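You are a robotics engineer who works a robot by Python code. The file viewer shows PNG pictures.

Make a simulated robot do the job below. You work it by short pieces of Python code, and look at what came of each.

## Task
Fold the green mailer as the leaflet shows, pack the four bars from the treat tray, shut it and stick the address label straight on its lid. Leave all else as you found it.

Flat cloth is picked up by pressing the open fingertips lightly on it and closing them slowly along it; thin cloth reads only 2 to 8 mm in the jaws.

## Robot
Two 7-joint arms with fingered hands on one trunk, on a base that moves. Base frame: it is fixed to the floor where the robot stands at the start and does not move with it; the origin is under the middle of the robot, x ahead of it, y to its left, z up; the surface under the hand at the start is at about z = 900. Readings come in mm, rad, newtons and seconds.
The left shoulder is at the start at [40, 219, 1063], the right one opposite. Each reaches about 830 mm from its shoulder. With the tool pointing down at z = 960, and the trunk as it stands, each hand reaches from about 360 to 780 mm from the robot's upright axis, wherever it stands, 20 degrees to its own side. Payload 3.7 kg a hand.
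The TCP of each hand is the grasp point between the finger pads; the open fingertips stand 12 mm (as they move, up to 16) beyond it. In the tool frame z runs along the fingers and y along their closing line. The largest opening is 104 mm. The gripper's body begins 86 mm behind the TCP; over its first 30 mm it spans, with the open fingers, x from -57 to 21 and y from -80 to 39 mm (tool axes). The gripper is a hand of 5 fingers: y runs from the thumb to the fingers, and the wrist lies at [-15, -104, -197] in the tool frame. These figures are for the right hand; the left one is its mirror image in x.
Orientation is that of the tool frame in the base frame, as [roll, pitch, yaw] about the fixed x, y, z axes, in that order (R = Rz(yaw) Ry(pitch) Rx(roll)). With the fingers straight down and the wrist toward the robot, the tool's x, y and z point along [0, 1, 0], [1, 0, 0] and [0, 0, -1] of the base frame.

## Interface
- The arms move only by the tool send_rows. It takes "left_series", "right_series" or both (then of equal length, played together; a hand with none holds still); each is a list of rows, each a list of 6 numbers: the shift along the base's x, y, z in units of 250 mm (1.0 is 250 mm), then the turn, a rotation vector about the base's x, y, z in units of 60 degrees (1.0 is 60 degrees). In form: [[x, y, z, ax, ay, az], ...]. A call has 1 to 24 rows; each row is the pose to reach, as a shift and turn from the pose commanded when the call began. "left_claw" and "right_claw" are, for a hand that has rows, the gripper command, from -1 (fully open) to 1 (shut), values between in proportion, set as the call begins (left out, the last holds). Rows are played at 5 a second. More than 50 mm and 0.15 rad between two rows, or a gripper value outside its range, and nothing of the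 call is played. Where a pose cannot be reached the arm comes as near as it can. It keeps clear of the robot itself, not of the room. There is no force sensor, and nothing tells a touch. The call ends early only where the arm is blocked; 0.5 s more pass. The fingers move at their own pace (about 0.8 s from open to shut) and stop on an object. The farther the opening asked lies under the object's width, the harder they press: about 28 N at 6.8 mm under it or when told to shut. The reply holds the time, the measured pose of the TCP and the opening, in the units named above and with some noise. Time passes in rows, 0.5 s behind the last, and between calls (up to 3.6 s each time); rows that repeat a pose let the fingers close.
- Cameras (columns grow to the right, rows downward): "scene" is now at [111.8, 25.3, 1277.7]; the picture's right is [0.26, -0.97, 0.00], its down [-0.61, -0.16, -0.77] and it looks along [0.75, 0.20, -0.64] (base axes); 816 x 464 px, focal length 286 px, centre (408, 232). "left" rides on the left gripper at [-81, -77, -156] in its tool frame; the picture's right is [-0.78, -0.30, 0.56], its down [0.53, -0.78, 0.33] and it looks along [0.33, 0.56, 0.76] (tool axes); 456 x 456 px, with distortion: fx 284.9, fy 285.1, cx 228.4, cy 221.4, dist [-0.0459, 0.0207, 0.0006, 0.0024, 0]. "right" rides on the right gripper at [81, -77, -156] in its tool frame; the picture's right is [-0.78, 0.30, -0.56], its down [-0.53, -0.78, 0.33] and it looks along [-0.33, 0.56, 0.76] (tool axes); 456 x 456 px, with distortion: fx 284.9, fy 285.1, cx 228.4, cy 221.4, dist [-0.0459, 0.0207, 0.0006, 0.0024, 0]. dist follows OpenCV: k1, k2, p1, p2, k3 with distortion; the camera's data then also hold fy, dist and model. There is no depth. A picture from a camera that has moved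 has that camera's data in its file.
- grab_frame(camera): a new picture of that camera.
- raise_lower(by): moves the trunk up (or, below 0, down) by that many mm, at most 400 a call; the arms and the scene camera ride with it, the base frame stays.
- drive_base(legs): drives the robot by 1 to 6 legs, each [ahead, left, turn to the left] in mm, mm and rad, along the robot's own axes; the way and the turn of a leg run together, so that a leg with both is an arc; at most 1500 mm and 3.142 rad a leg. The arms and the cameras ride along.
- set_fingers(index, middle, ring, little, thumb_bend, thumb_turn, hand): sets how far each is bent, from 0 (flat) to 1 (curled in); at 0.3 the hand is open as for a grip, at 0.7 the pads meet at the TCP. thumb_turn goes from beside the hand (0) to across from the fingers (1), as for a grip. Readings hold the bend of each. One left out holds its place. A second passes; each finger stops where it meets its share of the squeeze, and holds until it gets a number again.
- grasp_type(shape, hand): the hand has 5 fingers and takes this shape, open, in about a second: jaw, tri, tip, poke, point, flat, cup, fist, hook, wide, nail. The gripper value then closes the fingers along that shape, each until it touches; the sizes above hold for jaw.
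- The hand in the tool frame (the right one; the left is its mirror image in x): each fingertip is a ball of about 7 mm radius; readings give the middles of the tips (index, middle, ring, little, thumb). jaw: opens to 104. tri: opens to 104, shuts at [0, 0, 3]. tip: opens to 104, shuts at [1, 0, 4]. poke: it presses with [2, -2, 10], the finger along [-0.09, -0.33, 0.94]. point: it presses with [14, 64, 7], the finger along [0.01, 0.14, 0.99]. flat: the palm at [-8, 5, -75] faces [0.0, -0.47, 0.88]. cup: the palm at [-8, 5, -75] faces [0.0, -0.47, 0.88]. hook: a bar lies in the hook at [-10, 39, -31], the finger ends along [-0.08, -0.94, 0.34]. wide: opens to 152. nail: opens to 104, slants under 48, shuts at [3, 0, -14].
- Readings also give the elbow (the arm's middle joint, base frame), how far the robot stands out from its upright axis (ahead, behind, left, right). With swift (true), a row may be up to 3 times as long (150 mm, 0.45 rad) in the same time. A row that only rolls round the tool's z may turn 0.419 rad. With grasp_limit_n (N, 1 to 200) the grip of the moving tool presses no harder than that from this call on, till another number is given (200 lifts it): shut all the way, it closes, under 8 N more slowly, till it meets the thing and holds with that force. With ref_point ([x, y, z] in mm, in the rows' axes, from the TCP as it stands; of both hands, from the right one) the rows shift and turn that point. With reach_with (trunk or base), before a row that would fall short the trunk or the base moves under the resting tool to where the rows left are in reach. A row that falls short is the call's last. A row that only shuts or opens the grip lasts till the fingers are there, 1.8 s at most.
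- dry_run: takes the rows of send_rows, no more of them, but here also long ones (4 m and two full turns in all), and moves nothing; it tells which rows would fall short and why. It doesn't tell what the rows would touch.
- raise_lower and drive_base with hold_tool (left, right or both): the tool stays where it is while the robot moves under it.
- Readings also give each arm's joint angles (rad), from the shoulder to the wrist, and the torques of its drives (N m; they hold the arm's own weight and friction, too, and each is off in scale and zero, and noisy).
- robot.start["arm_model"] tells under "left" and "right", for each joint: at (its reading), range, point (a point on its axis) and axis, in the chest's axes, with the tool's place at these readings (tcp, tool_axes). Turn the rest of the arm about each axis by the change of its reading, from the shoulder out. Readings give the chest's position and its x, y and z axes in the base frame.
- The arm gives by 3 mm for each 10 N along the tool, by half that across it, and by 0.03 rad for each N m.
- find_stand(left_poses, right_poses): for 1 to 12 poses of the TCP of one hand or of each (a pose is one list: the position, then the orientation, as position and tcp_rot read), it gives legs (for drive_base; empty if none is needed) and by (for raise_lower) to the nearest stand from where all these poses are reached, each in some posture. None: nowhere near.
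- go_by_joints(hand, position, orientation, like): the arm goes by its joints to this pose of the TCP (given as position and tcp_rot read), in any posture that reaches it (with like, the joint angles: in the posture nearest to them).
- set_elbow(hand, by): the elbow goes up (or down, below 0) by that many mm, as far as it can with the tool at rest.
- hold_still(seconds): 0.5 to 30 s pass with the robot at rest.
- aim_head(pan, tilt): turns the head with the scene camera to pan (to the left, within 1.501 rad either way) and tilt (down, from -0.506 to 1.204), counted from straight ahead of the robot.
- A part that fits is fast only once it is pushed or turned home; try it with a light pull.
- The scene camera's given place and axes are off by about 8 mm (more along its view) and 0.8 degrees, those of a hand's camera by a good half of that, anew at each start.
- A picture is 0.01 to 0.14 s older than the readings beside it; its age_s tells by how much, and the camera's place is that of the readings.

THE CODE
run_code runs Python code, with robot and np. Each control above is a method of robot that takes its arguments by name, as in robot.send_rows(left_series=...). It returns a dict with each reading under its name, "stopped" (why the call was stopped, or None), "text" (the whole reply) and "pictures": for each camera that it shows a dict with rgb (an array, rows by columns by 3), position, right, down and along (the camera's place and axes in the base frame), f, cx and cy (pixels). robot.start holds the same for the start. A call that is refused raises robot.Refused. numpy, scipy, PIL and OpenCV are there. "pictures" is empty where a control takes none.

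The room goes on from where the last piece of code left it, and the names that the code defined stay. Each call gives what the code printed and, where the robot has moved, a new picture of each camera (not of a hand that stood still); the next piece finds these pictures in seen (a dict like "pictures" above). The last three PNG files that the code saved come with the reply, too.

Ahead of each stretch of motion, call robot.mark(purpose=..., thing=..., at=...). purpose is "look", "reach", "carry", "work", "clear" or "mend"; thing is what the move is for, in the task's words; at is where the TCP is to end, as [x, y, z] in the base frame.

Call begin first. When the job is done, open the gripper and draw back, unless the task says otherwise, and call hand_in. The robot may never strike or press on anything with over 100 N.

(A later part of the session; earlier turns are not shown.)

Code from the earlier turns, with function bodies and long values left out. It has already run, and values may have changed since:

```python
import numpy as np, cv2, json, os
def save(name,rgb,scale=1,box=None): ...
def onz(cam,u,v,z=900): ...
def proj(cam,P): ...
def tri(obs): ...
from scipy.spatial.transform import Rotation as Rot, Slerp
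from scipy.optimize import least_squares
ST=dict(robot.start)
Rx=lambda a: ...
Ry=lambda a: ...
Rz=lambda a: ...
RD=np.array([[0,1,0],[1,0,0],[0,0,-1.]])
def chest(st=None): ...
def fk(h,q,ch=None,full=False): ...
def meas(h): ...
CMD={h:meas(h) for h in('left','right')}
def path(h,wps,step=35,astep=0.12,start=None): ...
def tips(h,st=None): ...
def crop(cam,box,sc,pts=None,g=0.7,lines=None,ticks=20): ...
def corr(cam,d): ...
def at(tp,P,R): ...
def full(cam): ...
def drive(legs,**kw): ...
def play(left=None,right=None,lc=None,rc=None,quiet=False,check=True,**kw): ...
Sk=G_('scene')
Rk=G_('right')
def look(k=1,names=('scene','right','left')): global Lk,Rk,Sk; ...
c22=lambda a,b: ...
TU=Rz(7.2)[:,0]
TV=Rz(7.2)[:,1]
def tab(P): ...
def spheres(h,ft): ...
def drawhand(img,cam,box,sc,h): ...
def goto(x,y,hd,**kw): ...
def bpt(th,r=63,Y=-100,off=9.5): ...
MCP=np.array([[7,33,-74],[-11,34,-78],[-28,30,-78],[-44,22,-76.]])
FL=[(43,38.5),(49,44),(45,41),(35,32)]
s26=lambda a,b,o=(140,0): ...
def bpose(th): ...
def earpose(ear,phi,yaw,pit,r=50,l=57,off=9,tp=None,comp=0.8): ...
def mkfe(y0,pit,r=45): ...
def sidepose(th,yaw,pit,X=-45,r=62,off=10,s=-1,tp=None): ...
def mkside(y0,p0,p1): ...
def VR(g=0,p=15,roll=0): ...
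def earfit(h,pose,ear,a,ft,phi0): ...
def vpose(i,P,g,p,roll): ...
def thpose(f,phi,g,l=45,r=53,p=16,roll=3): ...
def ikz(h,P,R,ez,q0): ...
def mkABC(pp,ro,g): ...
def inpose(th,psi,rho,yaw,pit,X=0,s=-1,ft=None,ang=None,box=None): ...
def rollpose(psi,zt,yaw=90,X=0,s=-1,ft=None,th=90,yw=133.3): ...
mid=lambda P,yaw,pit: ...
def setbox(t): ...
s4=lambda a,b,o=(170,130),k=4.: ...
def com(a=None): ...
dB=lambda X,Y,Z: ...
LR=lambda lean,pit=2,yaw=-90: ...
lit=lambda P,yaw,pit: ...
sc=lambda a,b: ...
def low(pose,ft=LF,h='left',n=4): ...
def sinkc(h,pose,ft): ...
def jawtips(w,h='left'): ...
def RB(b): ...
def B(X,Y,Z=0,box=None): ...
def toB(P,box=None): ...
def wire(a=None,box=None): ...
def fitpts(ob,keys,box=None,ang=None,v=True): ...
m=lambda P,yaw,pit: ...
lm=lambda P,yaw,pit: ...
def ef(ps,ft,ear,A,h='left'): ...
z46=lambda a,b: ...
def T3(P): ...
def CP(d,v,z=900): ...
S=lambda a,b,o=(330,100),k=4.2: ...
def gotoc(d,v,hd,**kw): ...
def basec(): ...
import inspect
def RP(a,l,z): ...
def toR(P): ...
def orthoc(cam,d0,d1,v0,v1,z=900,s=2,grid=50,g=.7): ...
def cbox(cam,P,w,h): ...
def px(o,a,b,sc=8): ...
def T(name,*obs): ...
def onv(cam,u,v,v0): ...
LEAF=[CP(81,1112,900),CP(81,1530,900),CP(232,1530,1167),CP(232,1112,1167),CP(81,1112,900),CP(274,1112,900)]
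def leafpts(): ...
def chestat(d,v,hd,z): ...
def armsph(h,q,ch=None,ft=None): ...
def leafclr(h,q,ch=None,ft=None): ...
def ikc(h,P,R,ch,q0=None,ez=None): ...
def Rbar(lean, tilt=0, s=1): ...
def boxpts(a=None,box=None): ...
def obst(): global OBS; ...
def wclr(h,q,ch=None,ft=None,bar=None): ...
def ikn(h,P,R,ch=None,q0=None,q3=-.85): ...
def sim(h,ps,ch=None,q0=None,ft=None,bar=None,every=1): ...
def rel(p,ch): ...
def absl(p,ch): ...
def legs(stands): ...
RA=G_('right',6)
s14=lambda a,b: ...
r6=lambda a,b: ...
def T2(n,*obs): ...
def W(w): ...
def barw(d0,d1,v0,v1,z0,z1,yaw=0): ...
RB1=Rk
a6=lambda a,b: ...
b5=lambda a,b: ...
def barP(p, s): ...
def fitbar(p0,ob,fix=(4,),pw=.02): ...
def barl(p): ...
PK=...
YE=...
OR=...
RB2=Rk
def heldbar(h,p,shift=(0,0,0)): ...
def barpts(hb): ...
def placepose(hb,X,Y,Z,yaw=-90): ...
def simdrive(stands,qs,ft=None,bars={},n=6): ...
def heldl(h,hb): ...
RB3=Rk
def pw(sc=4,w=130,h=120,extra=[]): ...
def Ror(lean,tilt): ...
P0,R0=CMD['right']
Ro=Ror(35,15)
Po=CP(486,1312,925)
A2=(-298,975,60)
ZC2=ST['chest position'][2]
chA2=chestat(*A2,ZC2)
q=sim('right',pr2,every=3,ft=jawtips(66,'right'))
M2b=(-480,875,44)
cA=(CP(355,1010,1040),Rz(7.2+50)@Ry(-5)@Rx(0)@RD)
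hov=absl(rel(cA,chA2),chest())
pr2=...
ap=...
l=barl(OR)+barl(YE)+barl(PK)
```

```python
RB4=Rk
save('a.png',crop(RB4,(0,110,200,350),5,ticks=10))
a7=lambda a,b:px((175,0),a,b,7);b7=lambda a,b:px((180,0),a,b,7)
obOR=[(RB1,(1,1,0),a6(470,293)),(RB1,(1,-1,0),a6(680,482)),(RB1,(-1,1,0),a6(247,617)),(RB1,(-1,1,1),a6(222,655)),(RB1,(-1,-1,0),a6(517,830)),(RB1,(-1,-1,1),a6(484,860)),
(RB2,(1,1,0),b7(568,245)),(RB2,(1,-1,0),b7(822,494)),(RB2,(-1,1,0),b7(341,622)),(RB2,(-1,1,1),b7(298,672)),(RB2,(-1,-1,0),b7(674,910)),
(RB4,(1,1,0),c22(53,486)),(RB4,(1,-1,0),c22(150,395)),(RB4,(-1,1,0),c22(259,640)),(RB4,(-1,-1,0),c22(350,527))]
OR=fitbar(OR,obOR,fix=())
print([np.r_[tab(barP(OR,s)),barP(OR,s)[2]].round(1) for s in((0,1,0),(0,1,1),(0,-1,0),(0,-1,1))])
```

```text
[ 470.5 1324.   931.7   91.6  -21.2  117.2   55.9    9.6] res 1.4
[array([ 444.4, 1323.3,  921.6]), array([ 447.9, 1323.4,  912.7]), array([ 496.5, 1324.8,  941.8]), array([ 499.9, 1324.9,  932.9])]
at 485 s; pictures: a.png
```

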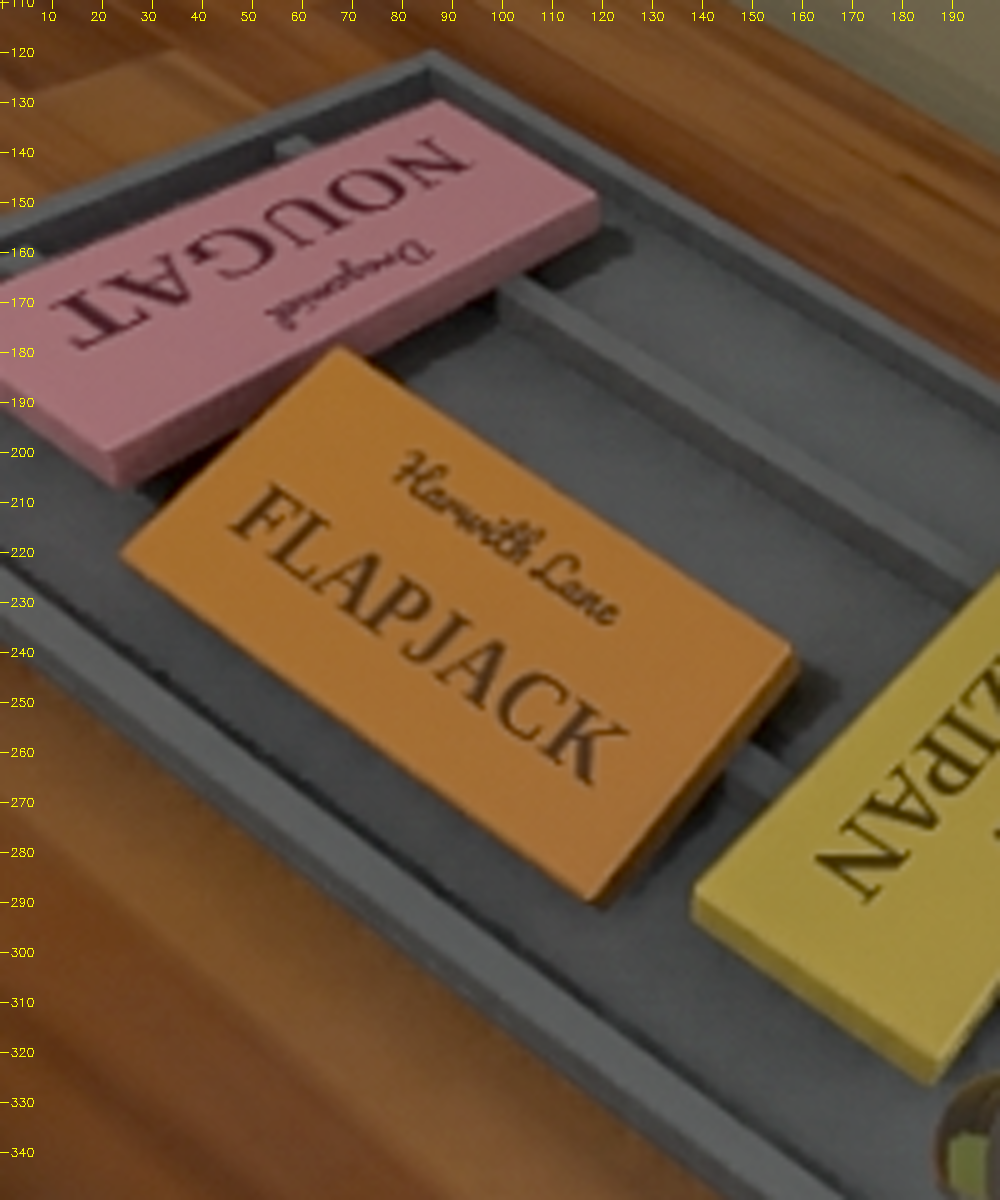

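```python
TH=np.array(ST['right_fingertips'][4]);print(ST['right_fingertips'])
Ro=Ror(35,15)
def thp(d,v,z): return (at(TH,CP(d,v,z),Ro),Ro)
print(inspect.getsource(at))
ap=path('right',[thp(436,1300,955)],step=35)
sim('right',ap+[thp(448,1312,918)])
play(right=ap);print(wclr('right',ST['right_joint angles']));print([np.r_[tab(t),t[2]].round(1) for t in tips('right')])
look(3);RB5=Rk
save('a.png',crop(Rk,(60,130,330,400),4,ticks=10));save('b.png',crop(Rk,full(Rk),2.2,lines=barl(OR)+barl(PK)+barl(YE)))
```

```text
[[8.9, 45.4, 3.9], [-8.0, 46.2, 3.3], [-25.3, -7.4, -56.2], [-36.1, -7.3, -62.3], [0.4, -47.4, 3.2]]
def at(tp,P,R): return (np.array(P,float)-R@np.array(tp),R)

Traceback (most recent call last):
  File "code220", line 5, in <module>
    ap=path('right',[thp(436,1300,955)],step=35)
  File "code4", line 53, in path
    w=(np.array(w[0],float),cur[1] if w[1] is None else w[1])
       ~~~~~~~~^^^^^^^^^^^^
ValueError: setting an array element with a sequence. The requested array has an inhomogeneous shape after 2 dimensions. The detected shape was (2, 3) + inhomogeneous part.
at 485 s; pictures: none, as the robot has not moved
```

```python
def thp(d,v,z): return at(TH,CP(d,v,z),Ro)
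ap=path('right',[thp(436,1300,955)],step=35)
sim('right',ap+[thp(448,1312,918)])
play(right=ap);print(wclr('right',ST['right_joint angles']));print([np.r_[tab(t),t[2]].round(1) for t in tips('right')])
look(3);RB5=Rk
save('a.png',crop(Rk,(60,130,330,400),4,ticks=10));save('b.png',crop(Rk,full(Rk),2.2,lines=barl(OR)+barl(PK)+barl(YE)))
```

```text
[ 476. 1221.] 992.0 e0 m1.10(4) sw490 elb [222. 835.] 1123.0 {'leaf': (82, 'fore'), 'disp': (92, 'up'), 'box': (211, 'up')}
[ 478. 1247.] 985.0 e0 m1.13(4) sw496 elb [222. 856.] 1110.0 {'leaf': (72, 'fore'), 'disp': (79, 'up'), 'box': (232, 'up')}
[ 479. 1273.] 977.0 e0 m1.18(4) sw505 elb [221. 880.] 1096.0 {'leaf': (65, 'fore'), 'disp': (66, 'up'), 'box': (255, 'up')}
[ 481. 1299.] 970.0 e0 m1.21(6) sw516 elb [217. 905.] 1083.0 {'leaf': (57, 'fore'), 'disp': (57, 'up'), 'box': (281, 'up')}
[ 493. 1311.] 933.0 e0 m1.07(4) sw540 elb [210. 928.] 1068.0 {'leaf': (65, 'fore'), 'disp': (51, 'up'), 'box': (304, 'up')}
right p [685.4 871.4 969.1] err [-2.2  0.5 -0.5] rerr [0. 0. 0.] w 77.2 q [0.86, 0.96, -0.72, 1.27, 0.4, -0.82, 1.53] elb [470.9, 449.9, 1068.6]
t 487.1 stopped None chest [-39.8, 452.1, 1184.3]
{'leaf': (57, 'fore'), 'disp': (44, 'up'), 'box': (283, 'up')}
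[array([ 522.1, 1311.1,  982.7]), array([ 525.8, 1297. ,  974. ]), array([ 465.6, 1246.6,  997.6]), array([ 466.4, 1234.3,  996.5]), array([ 433.9, 1300.8,  954.5])]
at 487 s; pictures: scene, right, a.png, b.png
```

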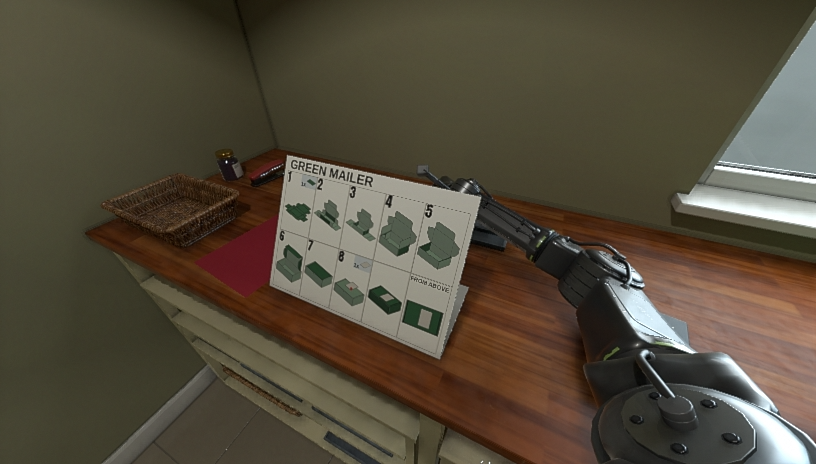

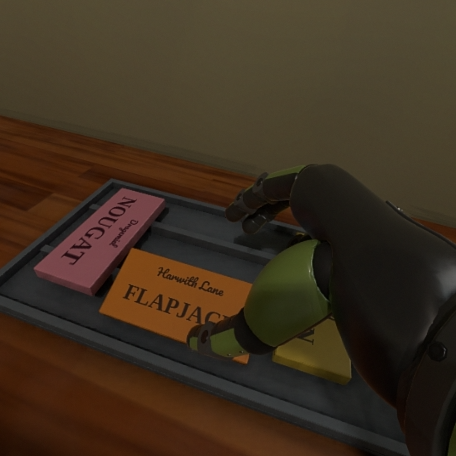

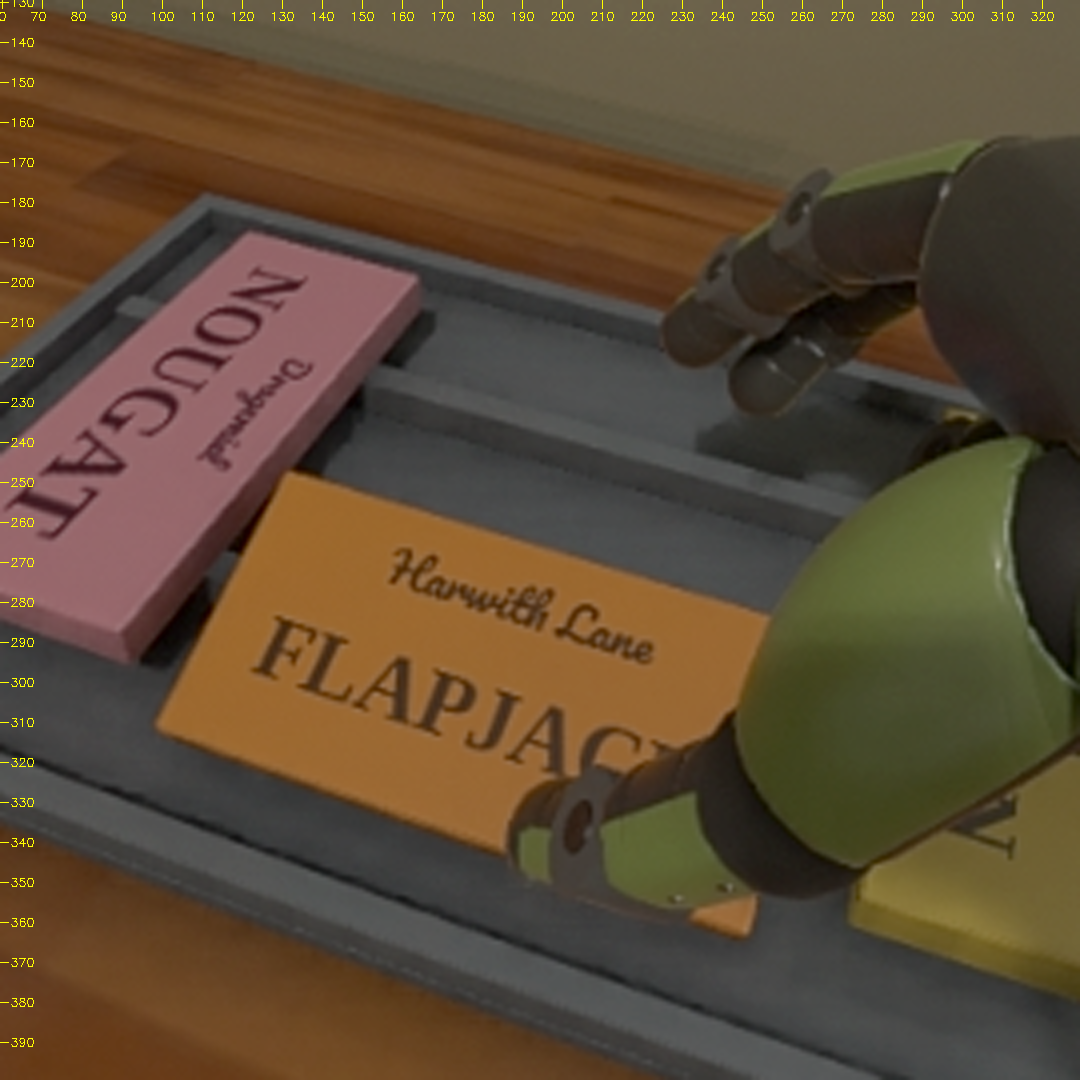

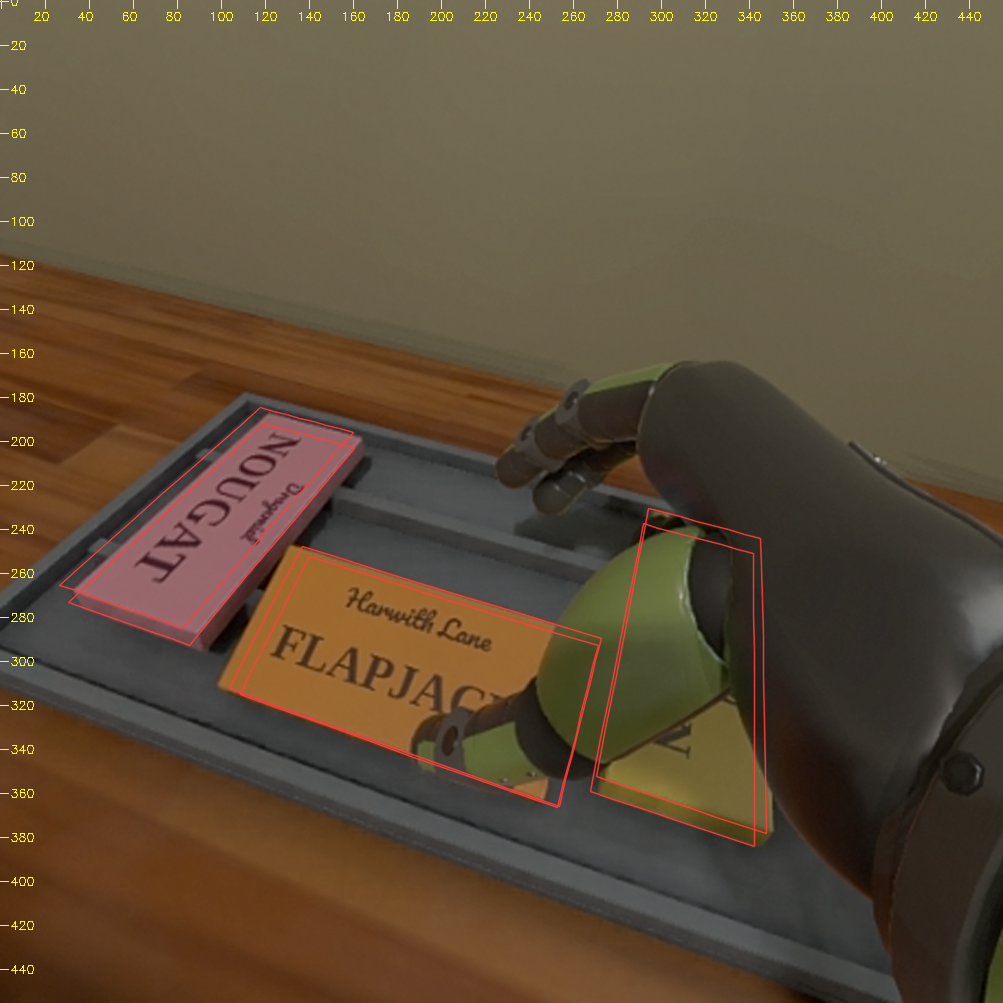

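```python
p5=lambda a,b:px((0,110),a,b,5);q4=lambda a,b:px((60,130),a,b,4)
T2('orFL',(RB4,*p5(118,551)),(RB5,*q4(155,727)));T2('orBL',(RB4,*p5(333,344)),(RB5,*q4(287,470)));T2('orFR',(RB4,*p5(595,903)),(RB5,*q4(748,937)))
T2('pkBL',(RB4,*p5(440,98)),(RB5,*q4(250,231)));T2('pkBR',(RB4,*p5(600,192)),(RB5,*q4(419,274)));T2('pkFR',(RB4,*p5(115,452)),(RB5,*q4(123,632)));T2('pkFRb',(RB4,*p5(122,490)),(RB5,*q4(135,666)))
T2('yeFL',(RB4,*p5(692,893)),(RB5,*q4(850,898)));T2('trayBL',(RB4,*p5(432,48)),(RB5,*q4(207,193)))
for z in(914,916,918):print('rim',z,[tab(onz(RB5,*q4(*p),z)).round(1) for p in((300,872),(300,908),(700,1015),(700,1053))],tab(onz(RB4,*p5(400,885),z)).round(1),tab(onz(RB4,*p5(400,925),z)).round(1))
print('foot',tab(onz(RB5,*q4(300,938),900)),tab(onz(RB4,*p5(400,945),900)))
print('thumb px',proj(RB5,tips('right')[4]),q4(545,828))
```

```text
orFL [ 447.4 1392.8] 910.5 [0.6, 0.6]
orBL [ 501.4 1394.2] 932.6 [0.3, 0.3]
orFR [ 452.2 1269.5] 908.4 [0.3, 0.3]
pkBL [ 588.8 1465.7] 923.1 [0.5, 0.5]
pkBR [ 593.6 1412. ] 921.0 [0.3, 0.3]
pkFR [ 459.1 1407.4] 919.5 [0.6, 0.6]
pkFRb [ 456.6 1404.3] 912.7 [0.6, 0.6]
yeFL [ 460.5 1254.1] 918.9 [0.1, 0.1]
trayBL [ 617.4 1504.2] 909.7 [0.5, 0.5]
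rim 914 [array([ 430.7, 1348.6]), array([ 425.1, 1345. ]), array([ 433.8, 1273.6]), array([ 428.1, 1271.8])] [ 432.1 1294.6] [ 427.1 1288.7]
rim 916 [array([ 429.9, 1347.8]), array([ 424.4, 1344.3]), array([ 433. , 1273.6]), array([ 427.4, 1271.8])] [ 431.6 1293.5] [ 426.6 1287.7]
rim 918 [array([ 429.2, 1347.1]), array([ 423.7, 1343.6]), array([ 432.2, 1273.5]), array([ 426.7, 1271.8])] [ 431.  1292.5] [ 426.1 1286.7]
foot [ 425.1 1347. ] [ 428.3 1292.5]
thumb px [[199.1 339.9]] (195.875, 336.625)
at 487 s; pictures: none, as the robot has not moved
```

```python
tr={'orFL':[(RA,r6(402,258)),(RB1,a6(470,293)),(RB2,b7(568,245)),(RB3,a7(237,152)),(RB4,p5(118,551)),(RB5,q4(155,727))],
'orBL':[(RA,r6(518,345)),(RB1,a6(680,482)),(RB2,b7(822,494)),(RB3,a7(452,255)),(RB4,p5(333,344)),(RB5,q4(287,470))],
'orFR':[(RB1,a6(247,617)),(RB2,b7(341,622)),(RB3,a7(228,600)),(RB4,p5(595,903)),(RB5,q4(748,937))],
'orBR':[(RB1,a6(517,830)),(RB2,b7(674,910)),(RB3,a7(456,686)),(RB4,p5(792,647))],
'pkFR':[(RA,r6(445,228)),(RB1,a6(556,290)),(RB2,b7(679,238)),(RB3,a7(308,115)),(RB4,p5(115,452)),(RB5,q4(123,632))],
'pkBR':[(RB1,a6(826,780)),(RB2,b7(968,875)),(RB3,a7(604,437)),(RB4,p5(600,192)),(RB5,q4(419,274))],
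'pkBL':[(RA,r6(625,405)),(RB1,a6(862,650)),(RB2,b7(1000,745)),(RB4,p5(440,98)),(RB5,q4(250,231))],
'yeFL':[(RB1,a6(294,683)),(RB2,b7(414,701)),(RB3,a7(293,660)),(RB4,p5(692,893)),(RB5,q4(850,898))],
'yeFR':[(RB1,a6(160,897)),(RB2,b7(271,964)),(RB3,a7(290,875)),(RB4,p5(928,1052))],
'trFR':[(RA,r6(76,1048)),(RB1,c22(29,650)),(RB2,c22(84,648))]}
names=list(tr);X0=np.array([tri([(c,*uv) for c,uv in tr[n]])[0] for n in names])
views=[RA,RB1,RB2,RB3,RB4,RB5];vi=lambda c:[i for i,v in enumerate(views) if v is c][0]
def adj(c,he,dp):
    c2=corr(c,he);R=Rot.from_rotvec(np.radians(dp[3:])).as_matrix();c2=dict(c2)
    c2['position']=c2['position']+dp[:3]
    for k in('right','down','along'):c2[k]=R@c2[k]
    return c2
def f(x,ret=False):
    he=x[:6];bo=x[6:9];dv=x[9:45].reshape(6,6);X=X0+x[45:].reshape(-1,3);cs=[]
    for i,c in enumerate(views):
        dp=dv[i].copy()
        if i<4: dp[:2]+=bo[:2];dp[5]+=bo[2]
        cs.append(adj(c,he,dp))
    r=[(proj(cs[vi(c)],X[j])[0]-uv)/.5 for j,n in enumerate(names) for c,uv in tr[n]]
    if ret:return X,cs,np.abs(np.concatenate(r)).max()*.5
    top=[names.index(n) for n in('pkFR','pkBR','pkBL','yeFL','yeFR')]
    return np.r_[np.concatenate(r),he[:3]/3,he[3:]/.4,bo[:2]/2,bo[2]/.2,(dv[:,:3]/.5).ravel(),(dv[:,3:]/.1).ravel(),(X[names.index('trFR'),2]-900)/.5,(X[top,2]-X[top,2].mean())/.7]
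s=least_squares(f,np.zeros(45+3*len(names)),loss='soft_l1');X,cs,e=f(s.x,True)
print(s.x[:9].round(2),e)
for n,P in zip(names,X):print(n,tab(P).round(1),P[2].round(1))
for z in(910,912,914,916):print('rim',z,[tab(onz(cs[5],*q4(*p),z)).round(1) for p in((300,872),(300,908),(700,1015),(700,1053))],tab(onz(cs[3],*a7(180,500),z)).round(1),tab(onz(cs[3],*a7(143,500),z)).round(1))
print('foot',tab(onz(cs[5],*q4(300,938),900)),tab(onz(cs[3],*a7(108,500),900)))
print('tips px',proj(cs[5],tips('right')[[0,1,4]]),proj(RB5,tips('right')[[0,1,4]]),q4(697,333),q4(765,380),q4(545,838))
```

```text
[-2.7  0.3  0.1 -0.1 -0.1 -0.2  0.4  0.2  0. ] 2.5678248918667634
orFL [ 443.7 1391.2] 913.3
orBL [ 497.6 1393.7] 933.8
orFR [ 447.7 1270.2] 913.8
orBR [ 501.3 1272.7] 934.2
pkFR [ 453.5 1403.3] 925.1
pkBR [ 584.9 1409. ] 925.2
pkBL [ 582.7 1463.3] 925.2
yeFL [ 455.7 1255.4] 925.4
yeFR [ 458.1 1205. ] 924.6
trFR [ 432.8 1061.1] 900.1
rim 910 [array([ 430.4, 1350.5]), array([ 424.8, 1346.9]), array([ 433.9, 1274.4]), array([ 428.1, 1272.6])] [ 434.8 1289.8] [ 424.  1282.3]
rim 912 [array([ 429.7, 1349.8]), array([ 424.1, 1346.2]), array([ 433.1, 1274.4]), array([ 427.4, 1272.6])] [ 432.8 1287.4] [ 422.1 1279.9]
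rim 914 [array([ 428.9, 1349. ]), array([ 423.4, 1345.5]), array([ 432.3, 1274.4]), array([ 426.7, 1272.6])] [ 430.8 1285. ] [ 420.2 1277.5]
rim 916 [array([ 428.2, 1348.3]), array([ 422.7, 1344.8]), array([ 431.5, 1274.4]), array([ 426. , 1272.6])] [ 428.9 1282.5] [ 418.4 1275.2]
foot [ 423.4 1347.5] [ 423.3 1287.1]
tips px [[235.  213.7]
 [252.  224.6]
 [201.4 338. ]] [[232.8 215. ]
 [250.  225.7]
 [199.1 339.9]] (233.875, 212.875) (250.875, 224.625) (195.875, 339.125)
at 487 s; pictures: none, as the robot has not moved
```

```python
OR=np.array([472.5,1332,924,91.7,-20.8,121,57,10.]);YE=np.array([524,1231.5,926,1.7,0,135,51.5,10.]);PK=np.array([518.5,1433.5,926,2.3,0,132,54.5,10.])
off=CMD['right'][0]-meas('right')[0]
wp=[(*thp(438.5,1312,928),14),(*thp(439,1314,921),7),(*thp(442.5,1315,917),5),(*thp(447,1316,914),5)]
robot.mark(purpose='reach',thing='orange bar',at=[float(x) for x in wp[-1][0]])
play(right=path('right',wp));print(wclr('right',ST['right_joint angles']));print([np.r_[tab(t),t[2]].round(1) for t in tips('right')],ST['right_bend'],ST['right_joint torques'])
look(3,('right',));save('a.png',crop(Rk,(60,130,330,400),4,lines=barl(OR)+barl(PK),ticks=10))
```

```text
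right p [694.5 888.8 930.3] err [-2.   0.6  1.7] rerr [-0.   0.2  0. ] w 79.6 q [0.87, 0.86, -0.73, 1.1, 0.36, -0.71, 1.52] elb [458.9, 474.3, 1055.1]
t 489.4 stopped None chest [-42.5, 452.5, 1184.0]
{'leaf': (62, 'fore'), 'disp': (44, 'up'), 'box': (311, 'up')}
[array([ 533.4, 1327.2,  943.7]), array([ 537. , 1313.1,  935. ]), array([ 477.1, 1264. ,  958.2]), array([ 477.8, 1250.5,  957.8]), array([ 443.3, 1316.3,  914.7])] [0.4, 0.4, 0.95, 0.96, 0.38, 0.98] [13.51, 4.34, 2.34, 2.16, -0.35, 0.32, -0.08]
at 489 s; pictures: scene, right, a.png
```

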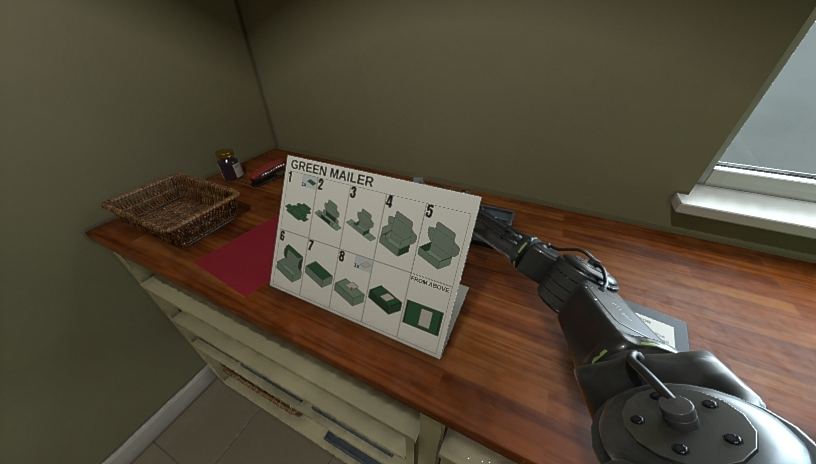

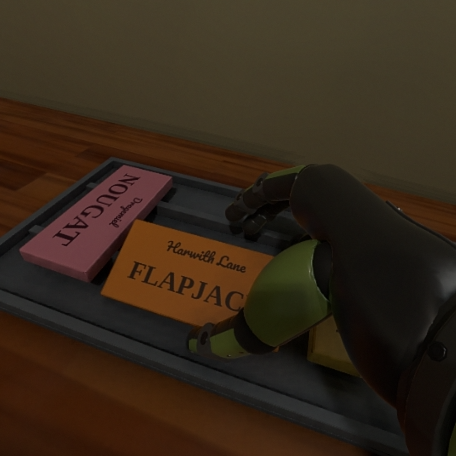

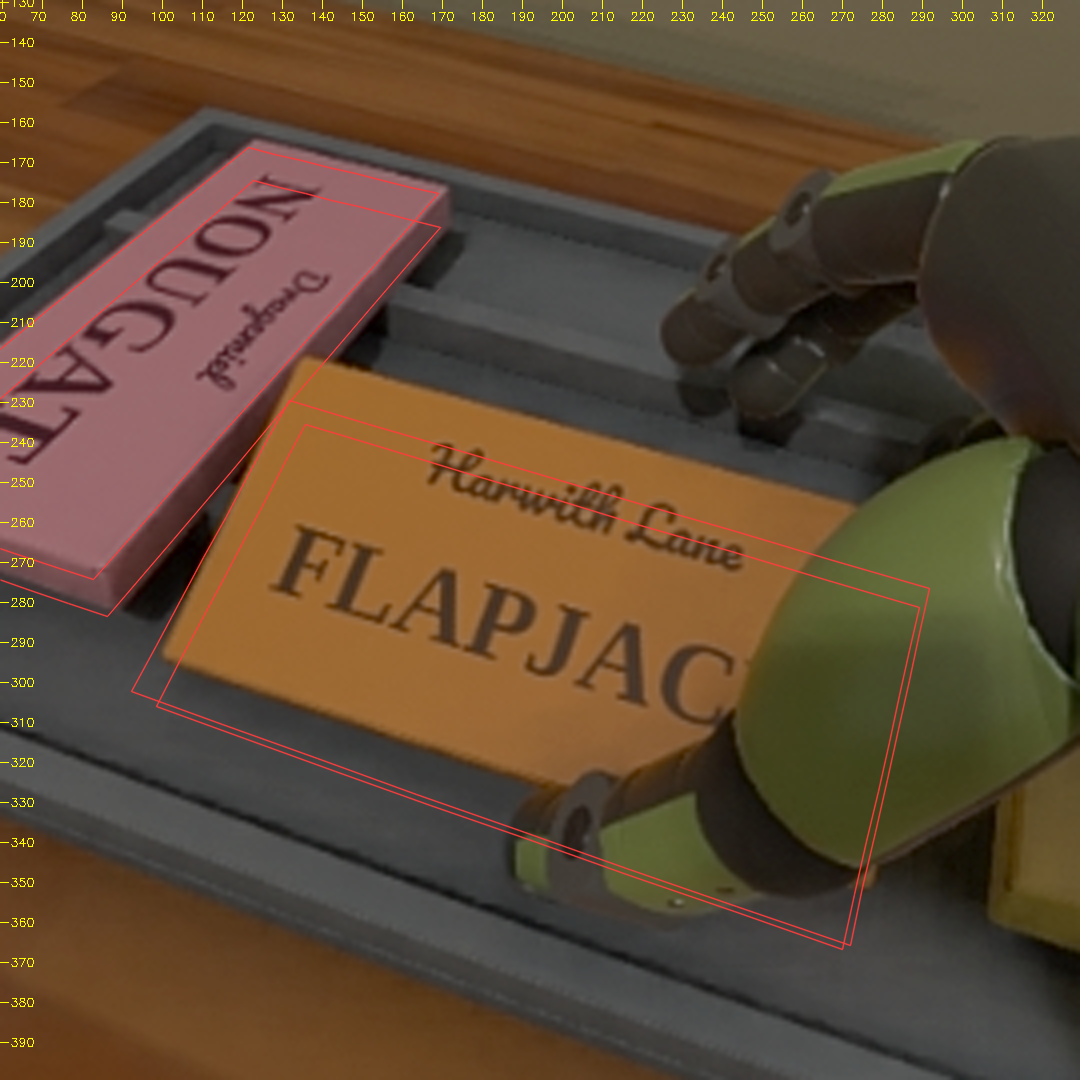

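```python
P0,R0=CMD['right'];P1=P0+[0,0,-2.7]
play(right=[(P1,R0)],quiet=True)
play(right=[(P1,R0)]*5,rc=1,grasp_limit_n=12)
print([np.r_[tab(t),t[2]].round(1) for t in tips('right')],ST['right_bend'])
look(3,('right',));save('a.png',crop(Rk,(60,130,330,400),4,lines=barl(OR)+barl(PK),ticks=10))
```

```text
right p [694.9 888.2 929. ] err [-1.6  0.   3.1] rerr [0.1 0.4 0.1] w 49.8 q [0.86, 0.86, -0.73, 1.09, 0.36, -0.7, 1.52] elb [458.0, 471.3, 1052.0]
t 492.6 stopped None chest [-41.0, 452.3, 1184.2]
[array([ 511.9, 1325.1,  936.6]), array([ 505.8, 1311.1,  926.2]), array([ 476.2, 1259.8,  961. ]), array([ 476.5, 1248.5,  959.9]), array([ 445.9, 1318.3,  917.3])] [0.58, 0.65, 0.98, 1.0, 0.44, 0.98]
at 493 s; pictures: scene, right, a.png
```

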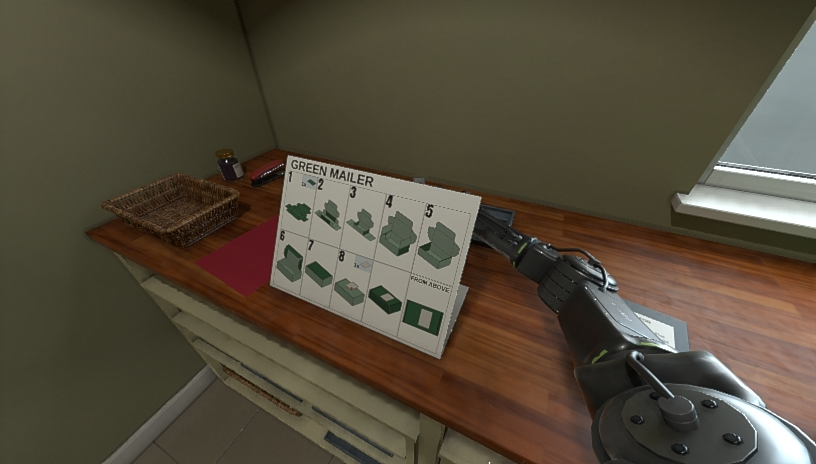

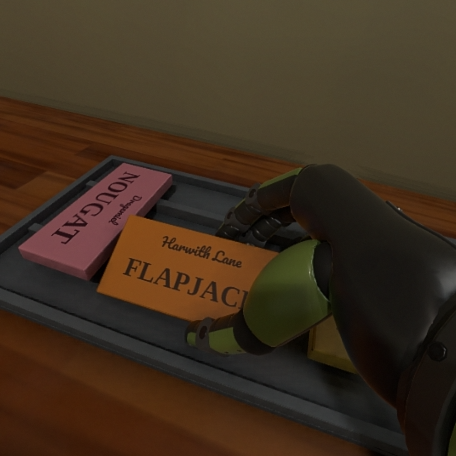

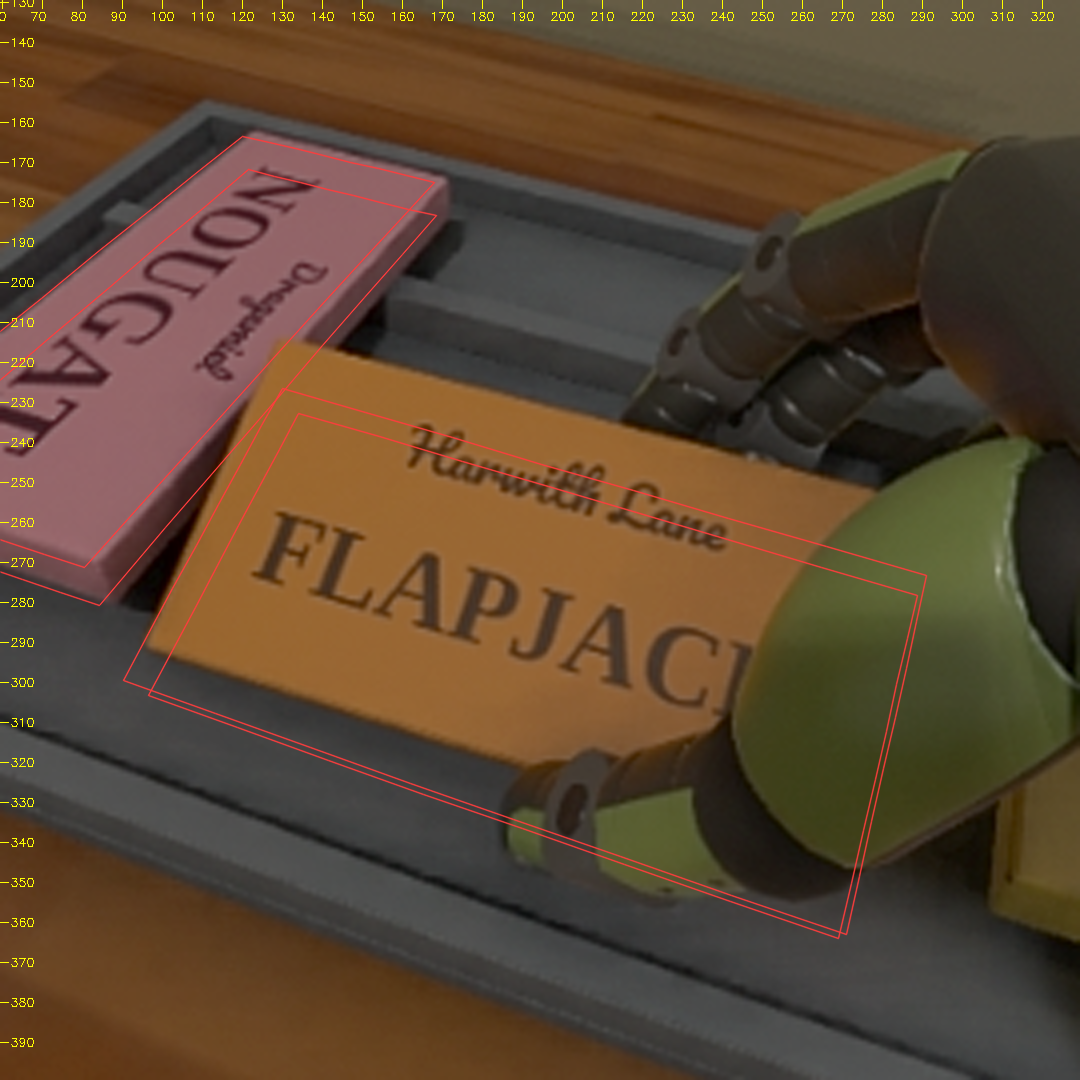

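```python
robot.mark(purpose='carry',thing='orange bar',at=[float(x) for x in B(12,0,25)])
dc=lambda d,v,z:d*TU+v*TV+np.array([0,0,z])
P0,R0=CMD['right']
play(right=path('right',[(P0+dc(0,-1,12),R0,5),(P0+dc(0,-10,45),R0,14)]))
print([np.r_[tab(t),t[2]].round(1) for t in tips('right')],ST['right_bend'],wclr('right',ST['right_joint angles']))
look(3,('right',));save('a.png',crop(Rk,(60,130,330,400),4,lines=barl(PK),ticks=10))
```

```text
right p [697.5 877.8 970.9] err [-0.2 -0.4  0. ] rerr [-0.1 -0.1 -0. ] w 15.2 q [0.91, 0.94, -0.74, 1.2, 0.43, -0.79, 1.49] elb [467.1, 455.0, 1074.6]
t 494.3 stopped None chest [-40.1, 451.5, 1183.6]
[array([ 497.4, 1313.1,  976.2]), array([ 495.4, 1298.9,  965.3]), array([ 478.7, 1248.2, 1004.5]), array([ 478. , 1235.7, 1003.3]), array([ 474.8, 1306.1,  965.7])] [0.71, 0.72, 1.0, 1.0, 0.59, 1.0] {'leaf': (60, 'fore'), 'disp': (50, 'up'), 'box': (292, 'up')}
at 495 s; pictures: scene, right, a.png
```

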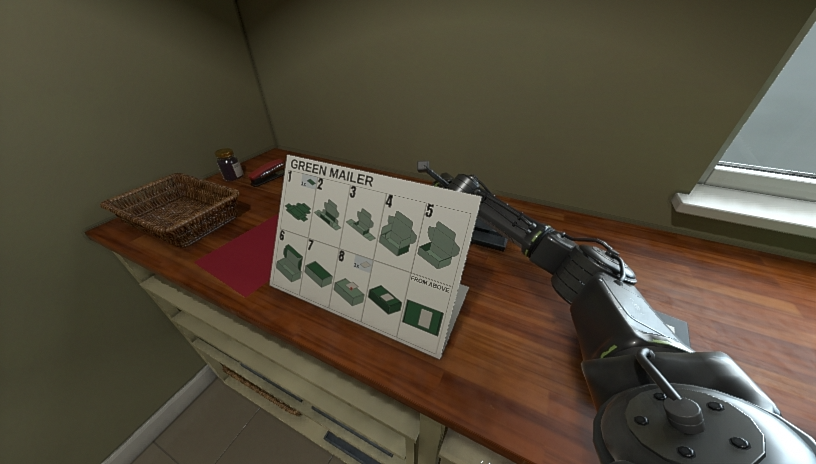

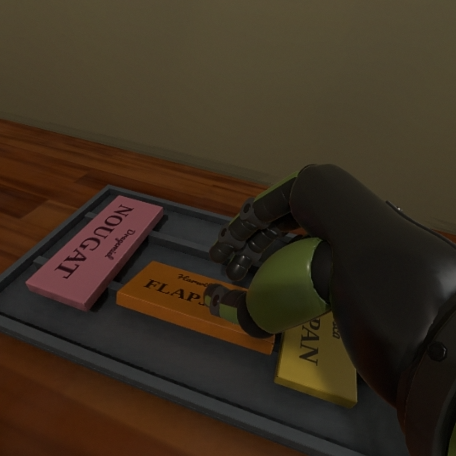

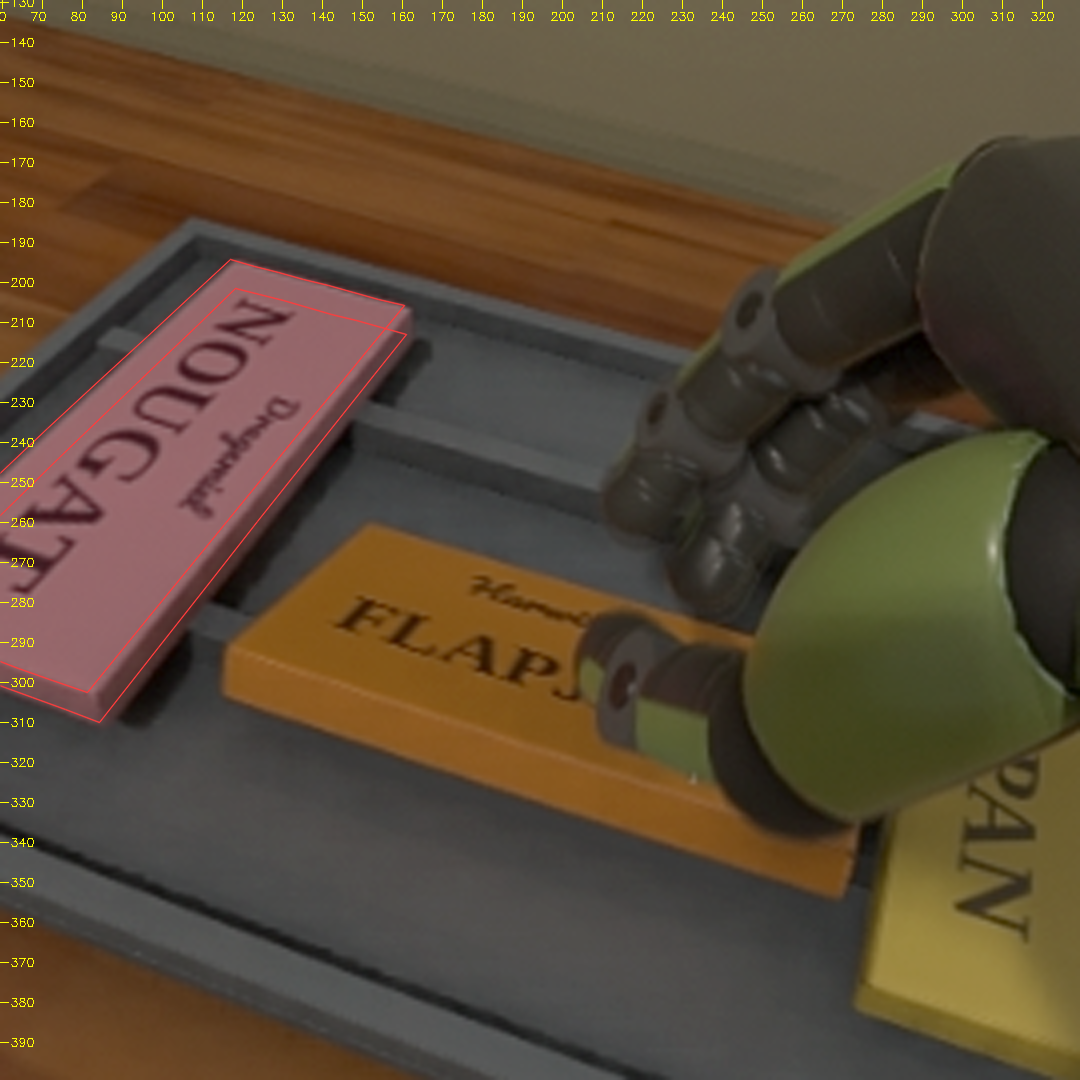

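```python
RB6=corr(Rk,np.array([-1.5,.2,0,-.05,-.05,-.1]))
def fitbar2(p0,ob,w):
    p0=np.array(p0,float)
    f=lambda p:np.r_[np.concatenate([proj(c,barP(p,s))[0]-np.array(uv) for c,s,uv in ob]),np.array(w)*(p-p0)]
    s=least_squares(f,p0,loss='soft_l1');print(s.x.round(1),'res',np.abs(s.fun[:-8]).max().round(1));return s.x
ob=[(RB6,(1,1,0),q4(226,648)),(RB6,(1,1,1),q4(222,692)),(RB6,(1,-1,0),q4(368,522)),(RB6,(-1,1,1),q4(841,899)),(RB6,(-1,1,0),q4(854,850))]
OR=fitbar2([500,1325,922,92,15,121,57,10],ob,[.01,.01,.01,.01,.01,3,3,3])
print([np.r_[tab(barP(OR,s)),barP(OR,s)[2]].round(1) for s in((0,1,0),(0,1,1),(0,-1,0),(0,-1,1),(-1,1,0),(-1,-1,0))])
save('a.png',crop(RB6,(60,130,380,420),3.5,lines=barl(PK)+barl(OR)+barl(YE),ticks=10))
```

```text
[ 495.7 1322.7  925.    92.7   20.7  121.    57.    10.1] res 0.6
[array([ 469.1, 1321.5,  935.1]), array([ 465.5, 1321.3,  925.7]), array([ 522.3, 1323.9,  914.9]), array([ 518.8, 1323.8,  905.5]), array([ 471.9, 1261. ,  935.1]), array([ 525.1, 1263.5,  914.9])]
at 495 s; pictures: a.png
```

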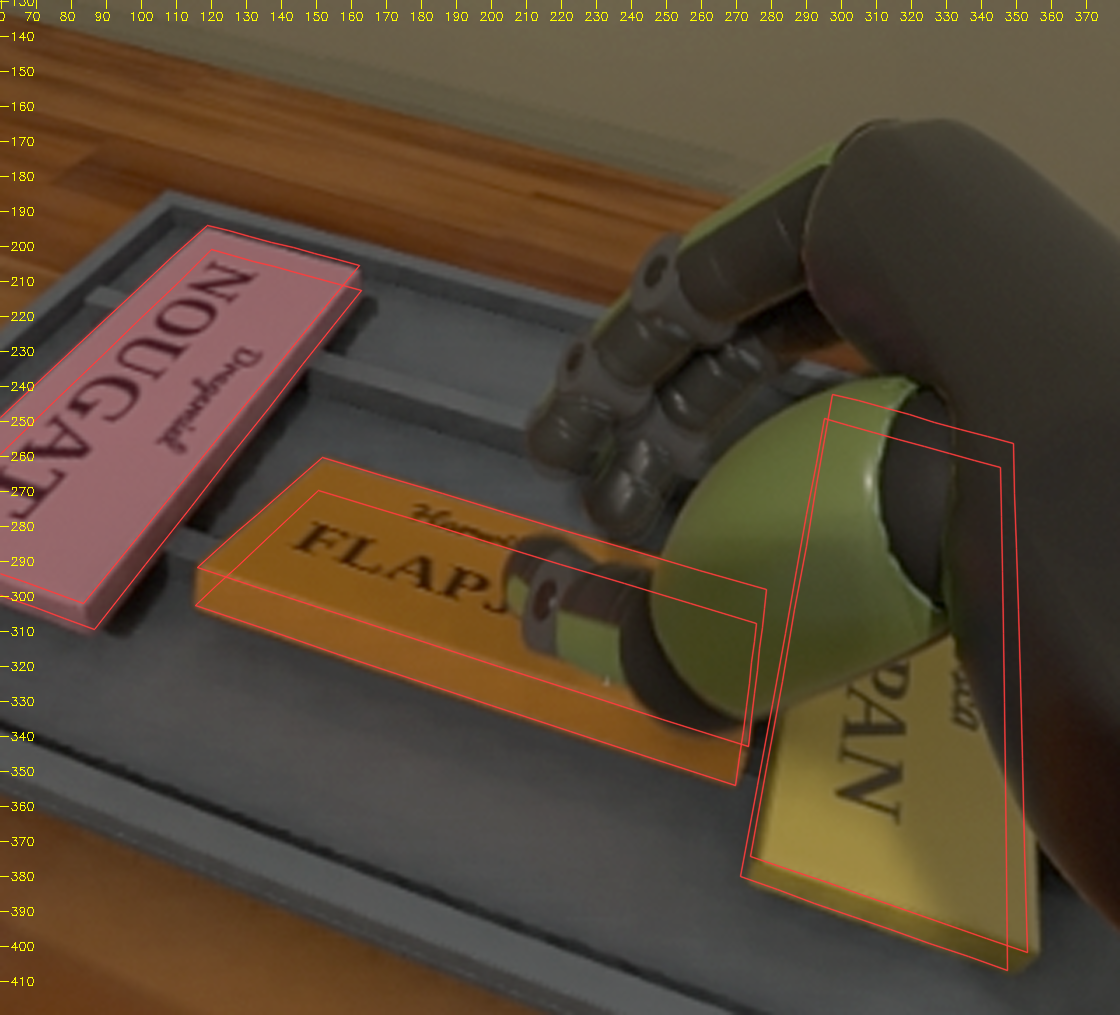

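```python
print(MCP,FL)
ftt=np.array([[3,45,4],[-9,-6,-62],[-24,-6,-65],[-37,-6,-70],[0.4,-47,3]],float)
def boxd(p,C):
    R=Rz(7.2+p[3])@Rx(p[4]);c=barP(p,(0,0,.5));q=np.abs((C-c)@R)-p[5:8]/2
    return np.linalg.norm(np.maximum(q,0),axis=1)+np.minimum(q.max(1),0)
def trayclr(h,pose,ft,bars,thr=10):
    N,C,r=spheres(h,ft);Wd=pose[0]+C@pose[1].T;out={}
    obs=dict(bars);obs['rib1']=np.array([485,1282,916,91.7,0,405,8,11.]);obs['rib2']=np.array([557,1284,916,91.7,0,405,8,11.]);obs['rim']=np.array([428,1282,914,91.7,0,440,8,14.]);obs['floor']=np.array([521,1283,905,91.7,0,440,190,5.])
    for n,p in obs.items():
        d=boxd(p,Wd)-r
        for i in np.where(d<thr)[0]:k=(N[i],n);out[k]=min(out.get(k,99),d[i])
    return ' '.join(f'{a}/{b}:{v:.0f}' for (a,b),v in sorted(out.items(),key=lambda x:x[1]))
for lean in(28,33,38):
  for tilt in(-8,-12):
    R=Rz(7.2+2.7)@Ry(-tilt)@Rx(lean)@RD;p=at(ftt[0],CP(540,1324,913),R)
    q,e=ikn('right',*p);pts=fk('right',q,None,True)[2]
    print(lean,tilt,round(e),np.linalg.norm(pts[5]-pts[1]).round(),q.round(2),wclr('right',q,ft=ftt),'thumb',np.r_[tab(p[0]+R@ftt[4]),(p[0]+R@ftt[4])[2]].round());print('    ',trayclr('right',p,ftt,{'or':OR,'ye':YE,'pk':PK}))
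```

```text
[[  7.  33. -74.]
 [-11.  34. -78.]
 [-28.  30. -78.]
 [-44.  22. -76.]] [(43, 38.5), (49, 44), (45, 41), (35, 32)]
28 -8 0 598.0 [ 1.2  0.7 -0.8  0.6  0.9 -0.9  1. ] {'leaf': (25, 'fore'), 'disp': (129, 'up'), 'box': (369, 'up')} thumb [ 449. 1317.  925.]
     index/floor:1 index/rib2:3 thumb/or:5 littleP/ye:5 little/ye:6 littleP/or:9 little/or:9 ringP/or:10
28 -12 0 609.0 [ 1.3  0.6 -0.8  0.3  1.  -0.9  0.8] {'leaf': (1, 'fore'), 'disp': (156, 'up'), 'box': (385, 'up')} thumb [ 450. 1317.  932.]
     index/floor:1 index/rib2:3 thumb/or:6 littleP/ye:7 little/ye:8
33 -8 0 592.0 [ 1.2  0.8 -0.8  0.6  1.  -0.9  1. ] {'leaf': (43, 'fore'), 'disp': (113, 'up'), 'box': (356, 'up')} thumb [ 449. 1317.  925.]
     littleP/ye:-0 little/ye:0 index/floor:1 index/rib2:3 littleP/or:4 little/or:4 thumb/or:4 ringP/or:6 ring/or:7
33 -12 0 602.0 [ 1.2  0.7 -0.8  0.5  1.1 -0.9  0.9] {'leaf': (30, 'fore'), 'disp': (131, 'up'), 'box': (368, 'up')} thumb [ 450. 1317.  932.]
     index/floor:1 littleP/ye:2 little/ye:2 index/rib2:3 thumb/or:6 littleP/or:6 little/or:7 ringP/or:8 ring/or:8
38 -8 0 586.0 [ 1.1  0.8 -0.8  0.7  1.  -0.8  1.1] {'leaf': (58, 'fore'), 'disp': (97, 'up'), 'box': (343, 'up')} thumb [ 449. 1317.  925.]
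     littleP/ye:-5 little/ye:-5 littleP/or:-1 little/or:-0 index/floor:1 ringP/or:2 ring/or:3 index/rib2:3 thumb/or:4 ringP/ye:7 middleP/or:9 middle/or:10
38 -12 0 595.0 [ 1.2  0.8 -0.8  0.6  1.1 -0.8  1. ] {'leaf': (48, 'fore'), 'disp': (113, 'up'), 'box': (354, 'up')} thumb [ 450. 1317.  931.]
     littleP/ye:-3 little/ye:-3 index/floor:1 littleP/or:1 little/or:2 index/rib2:3 ringP/or:4 ring/or:5 thumb/or:5 ringP/ye:8
at 495 s; pictures: none, as the robot has not moved
```

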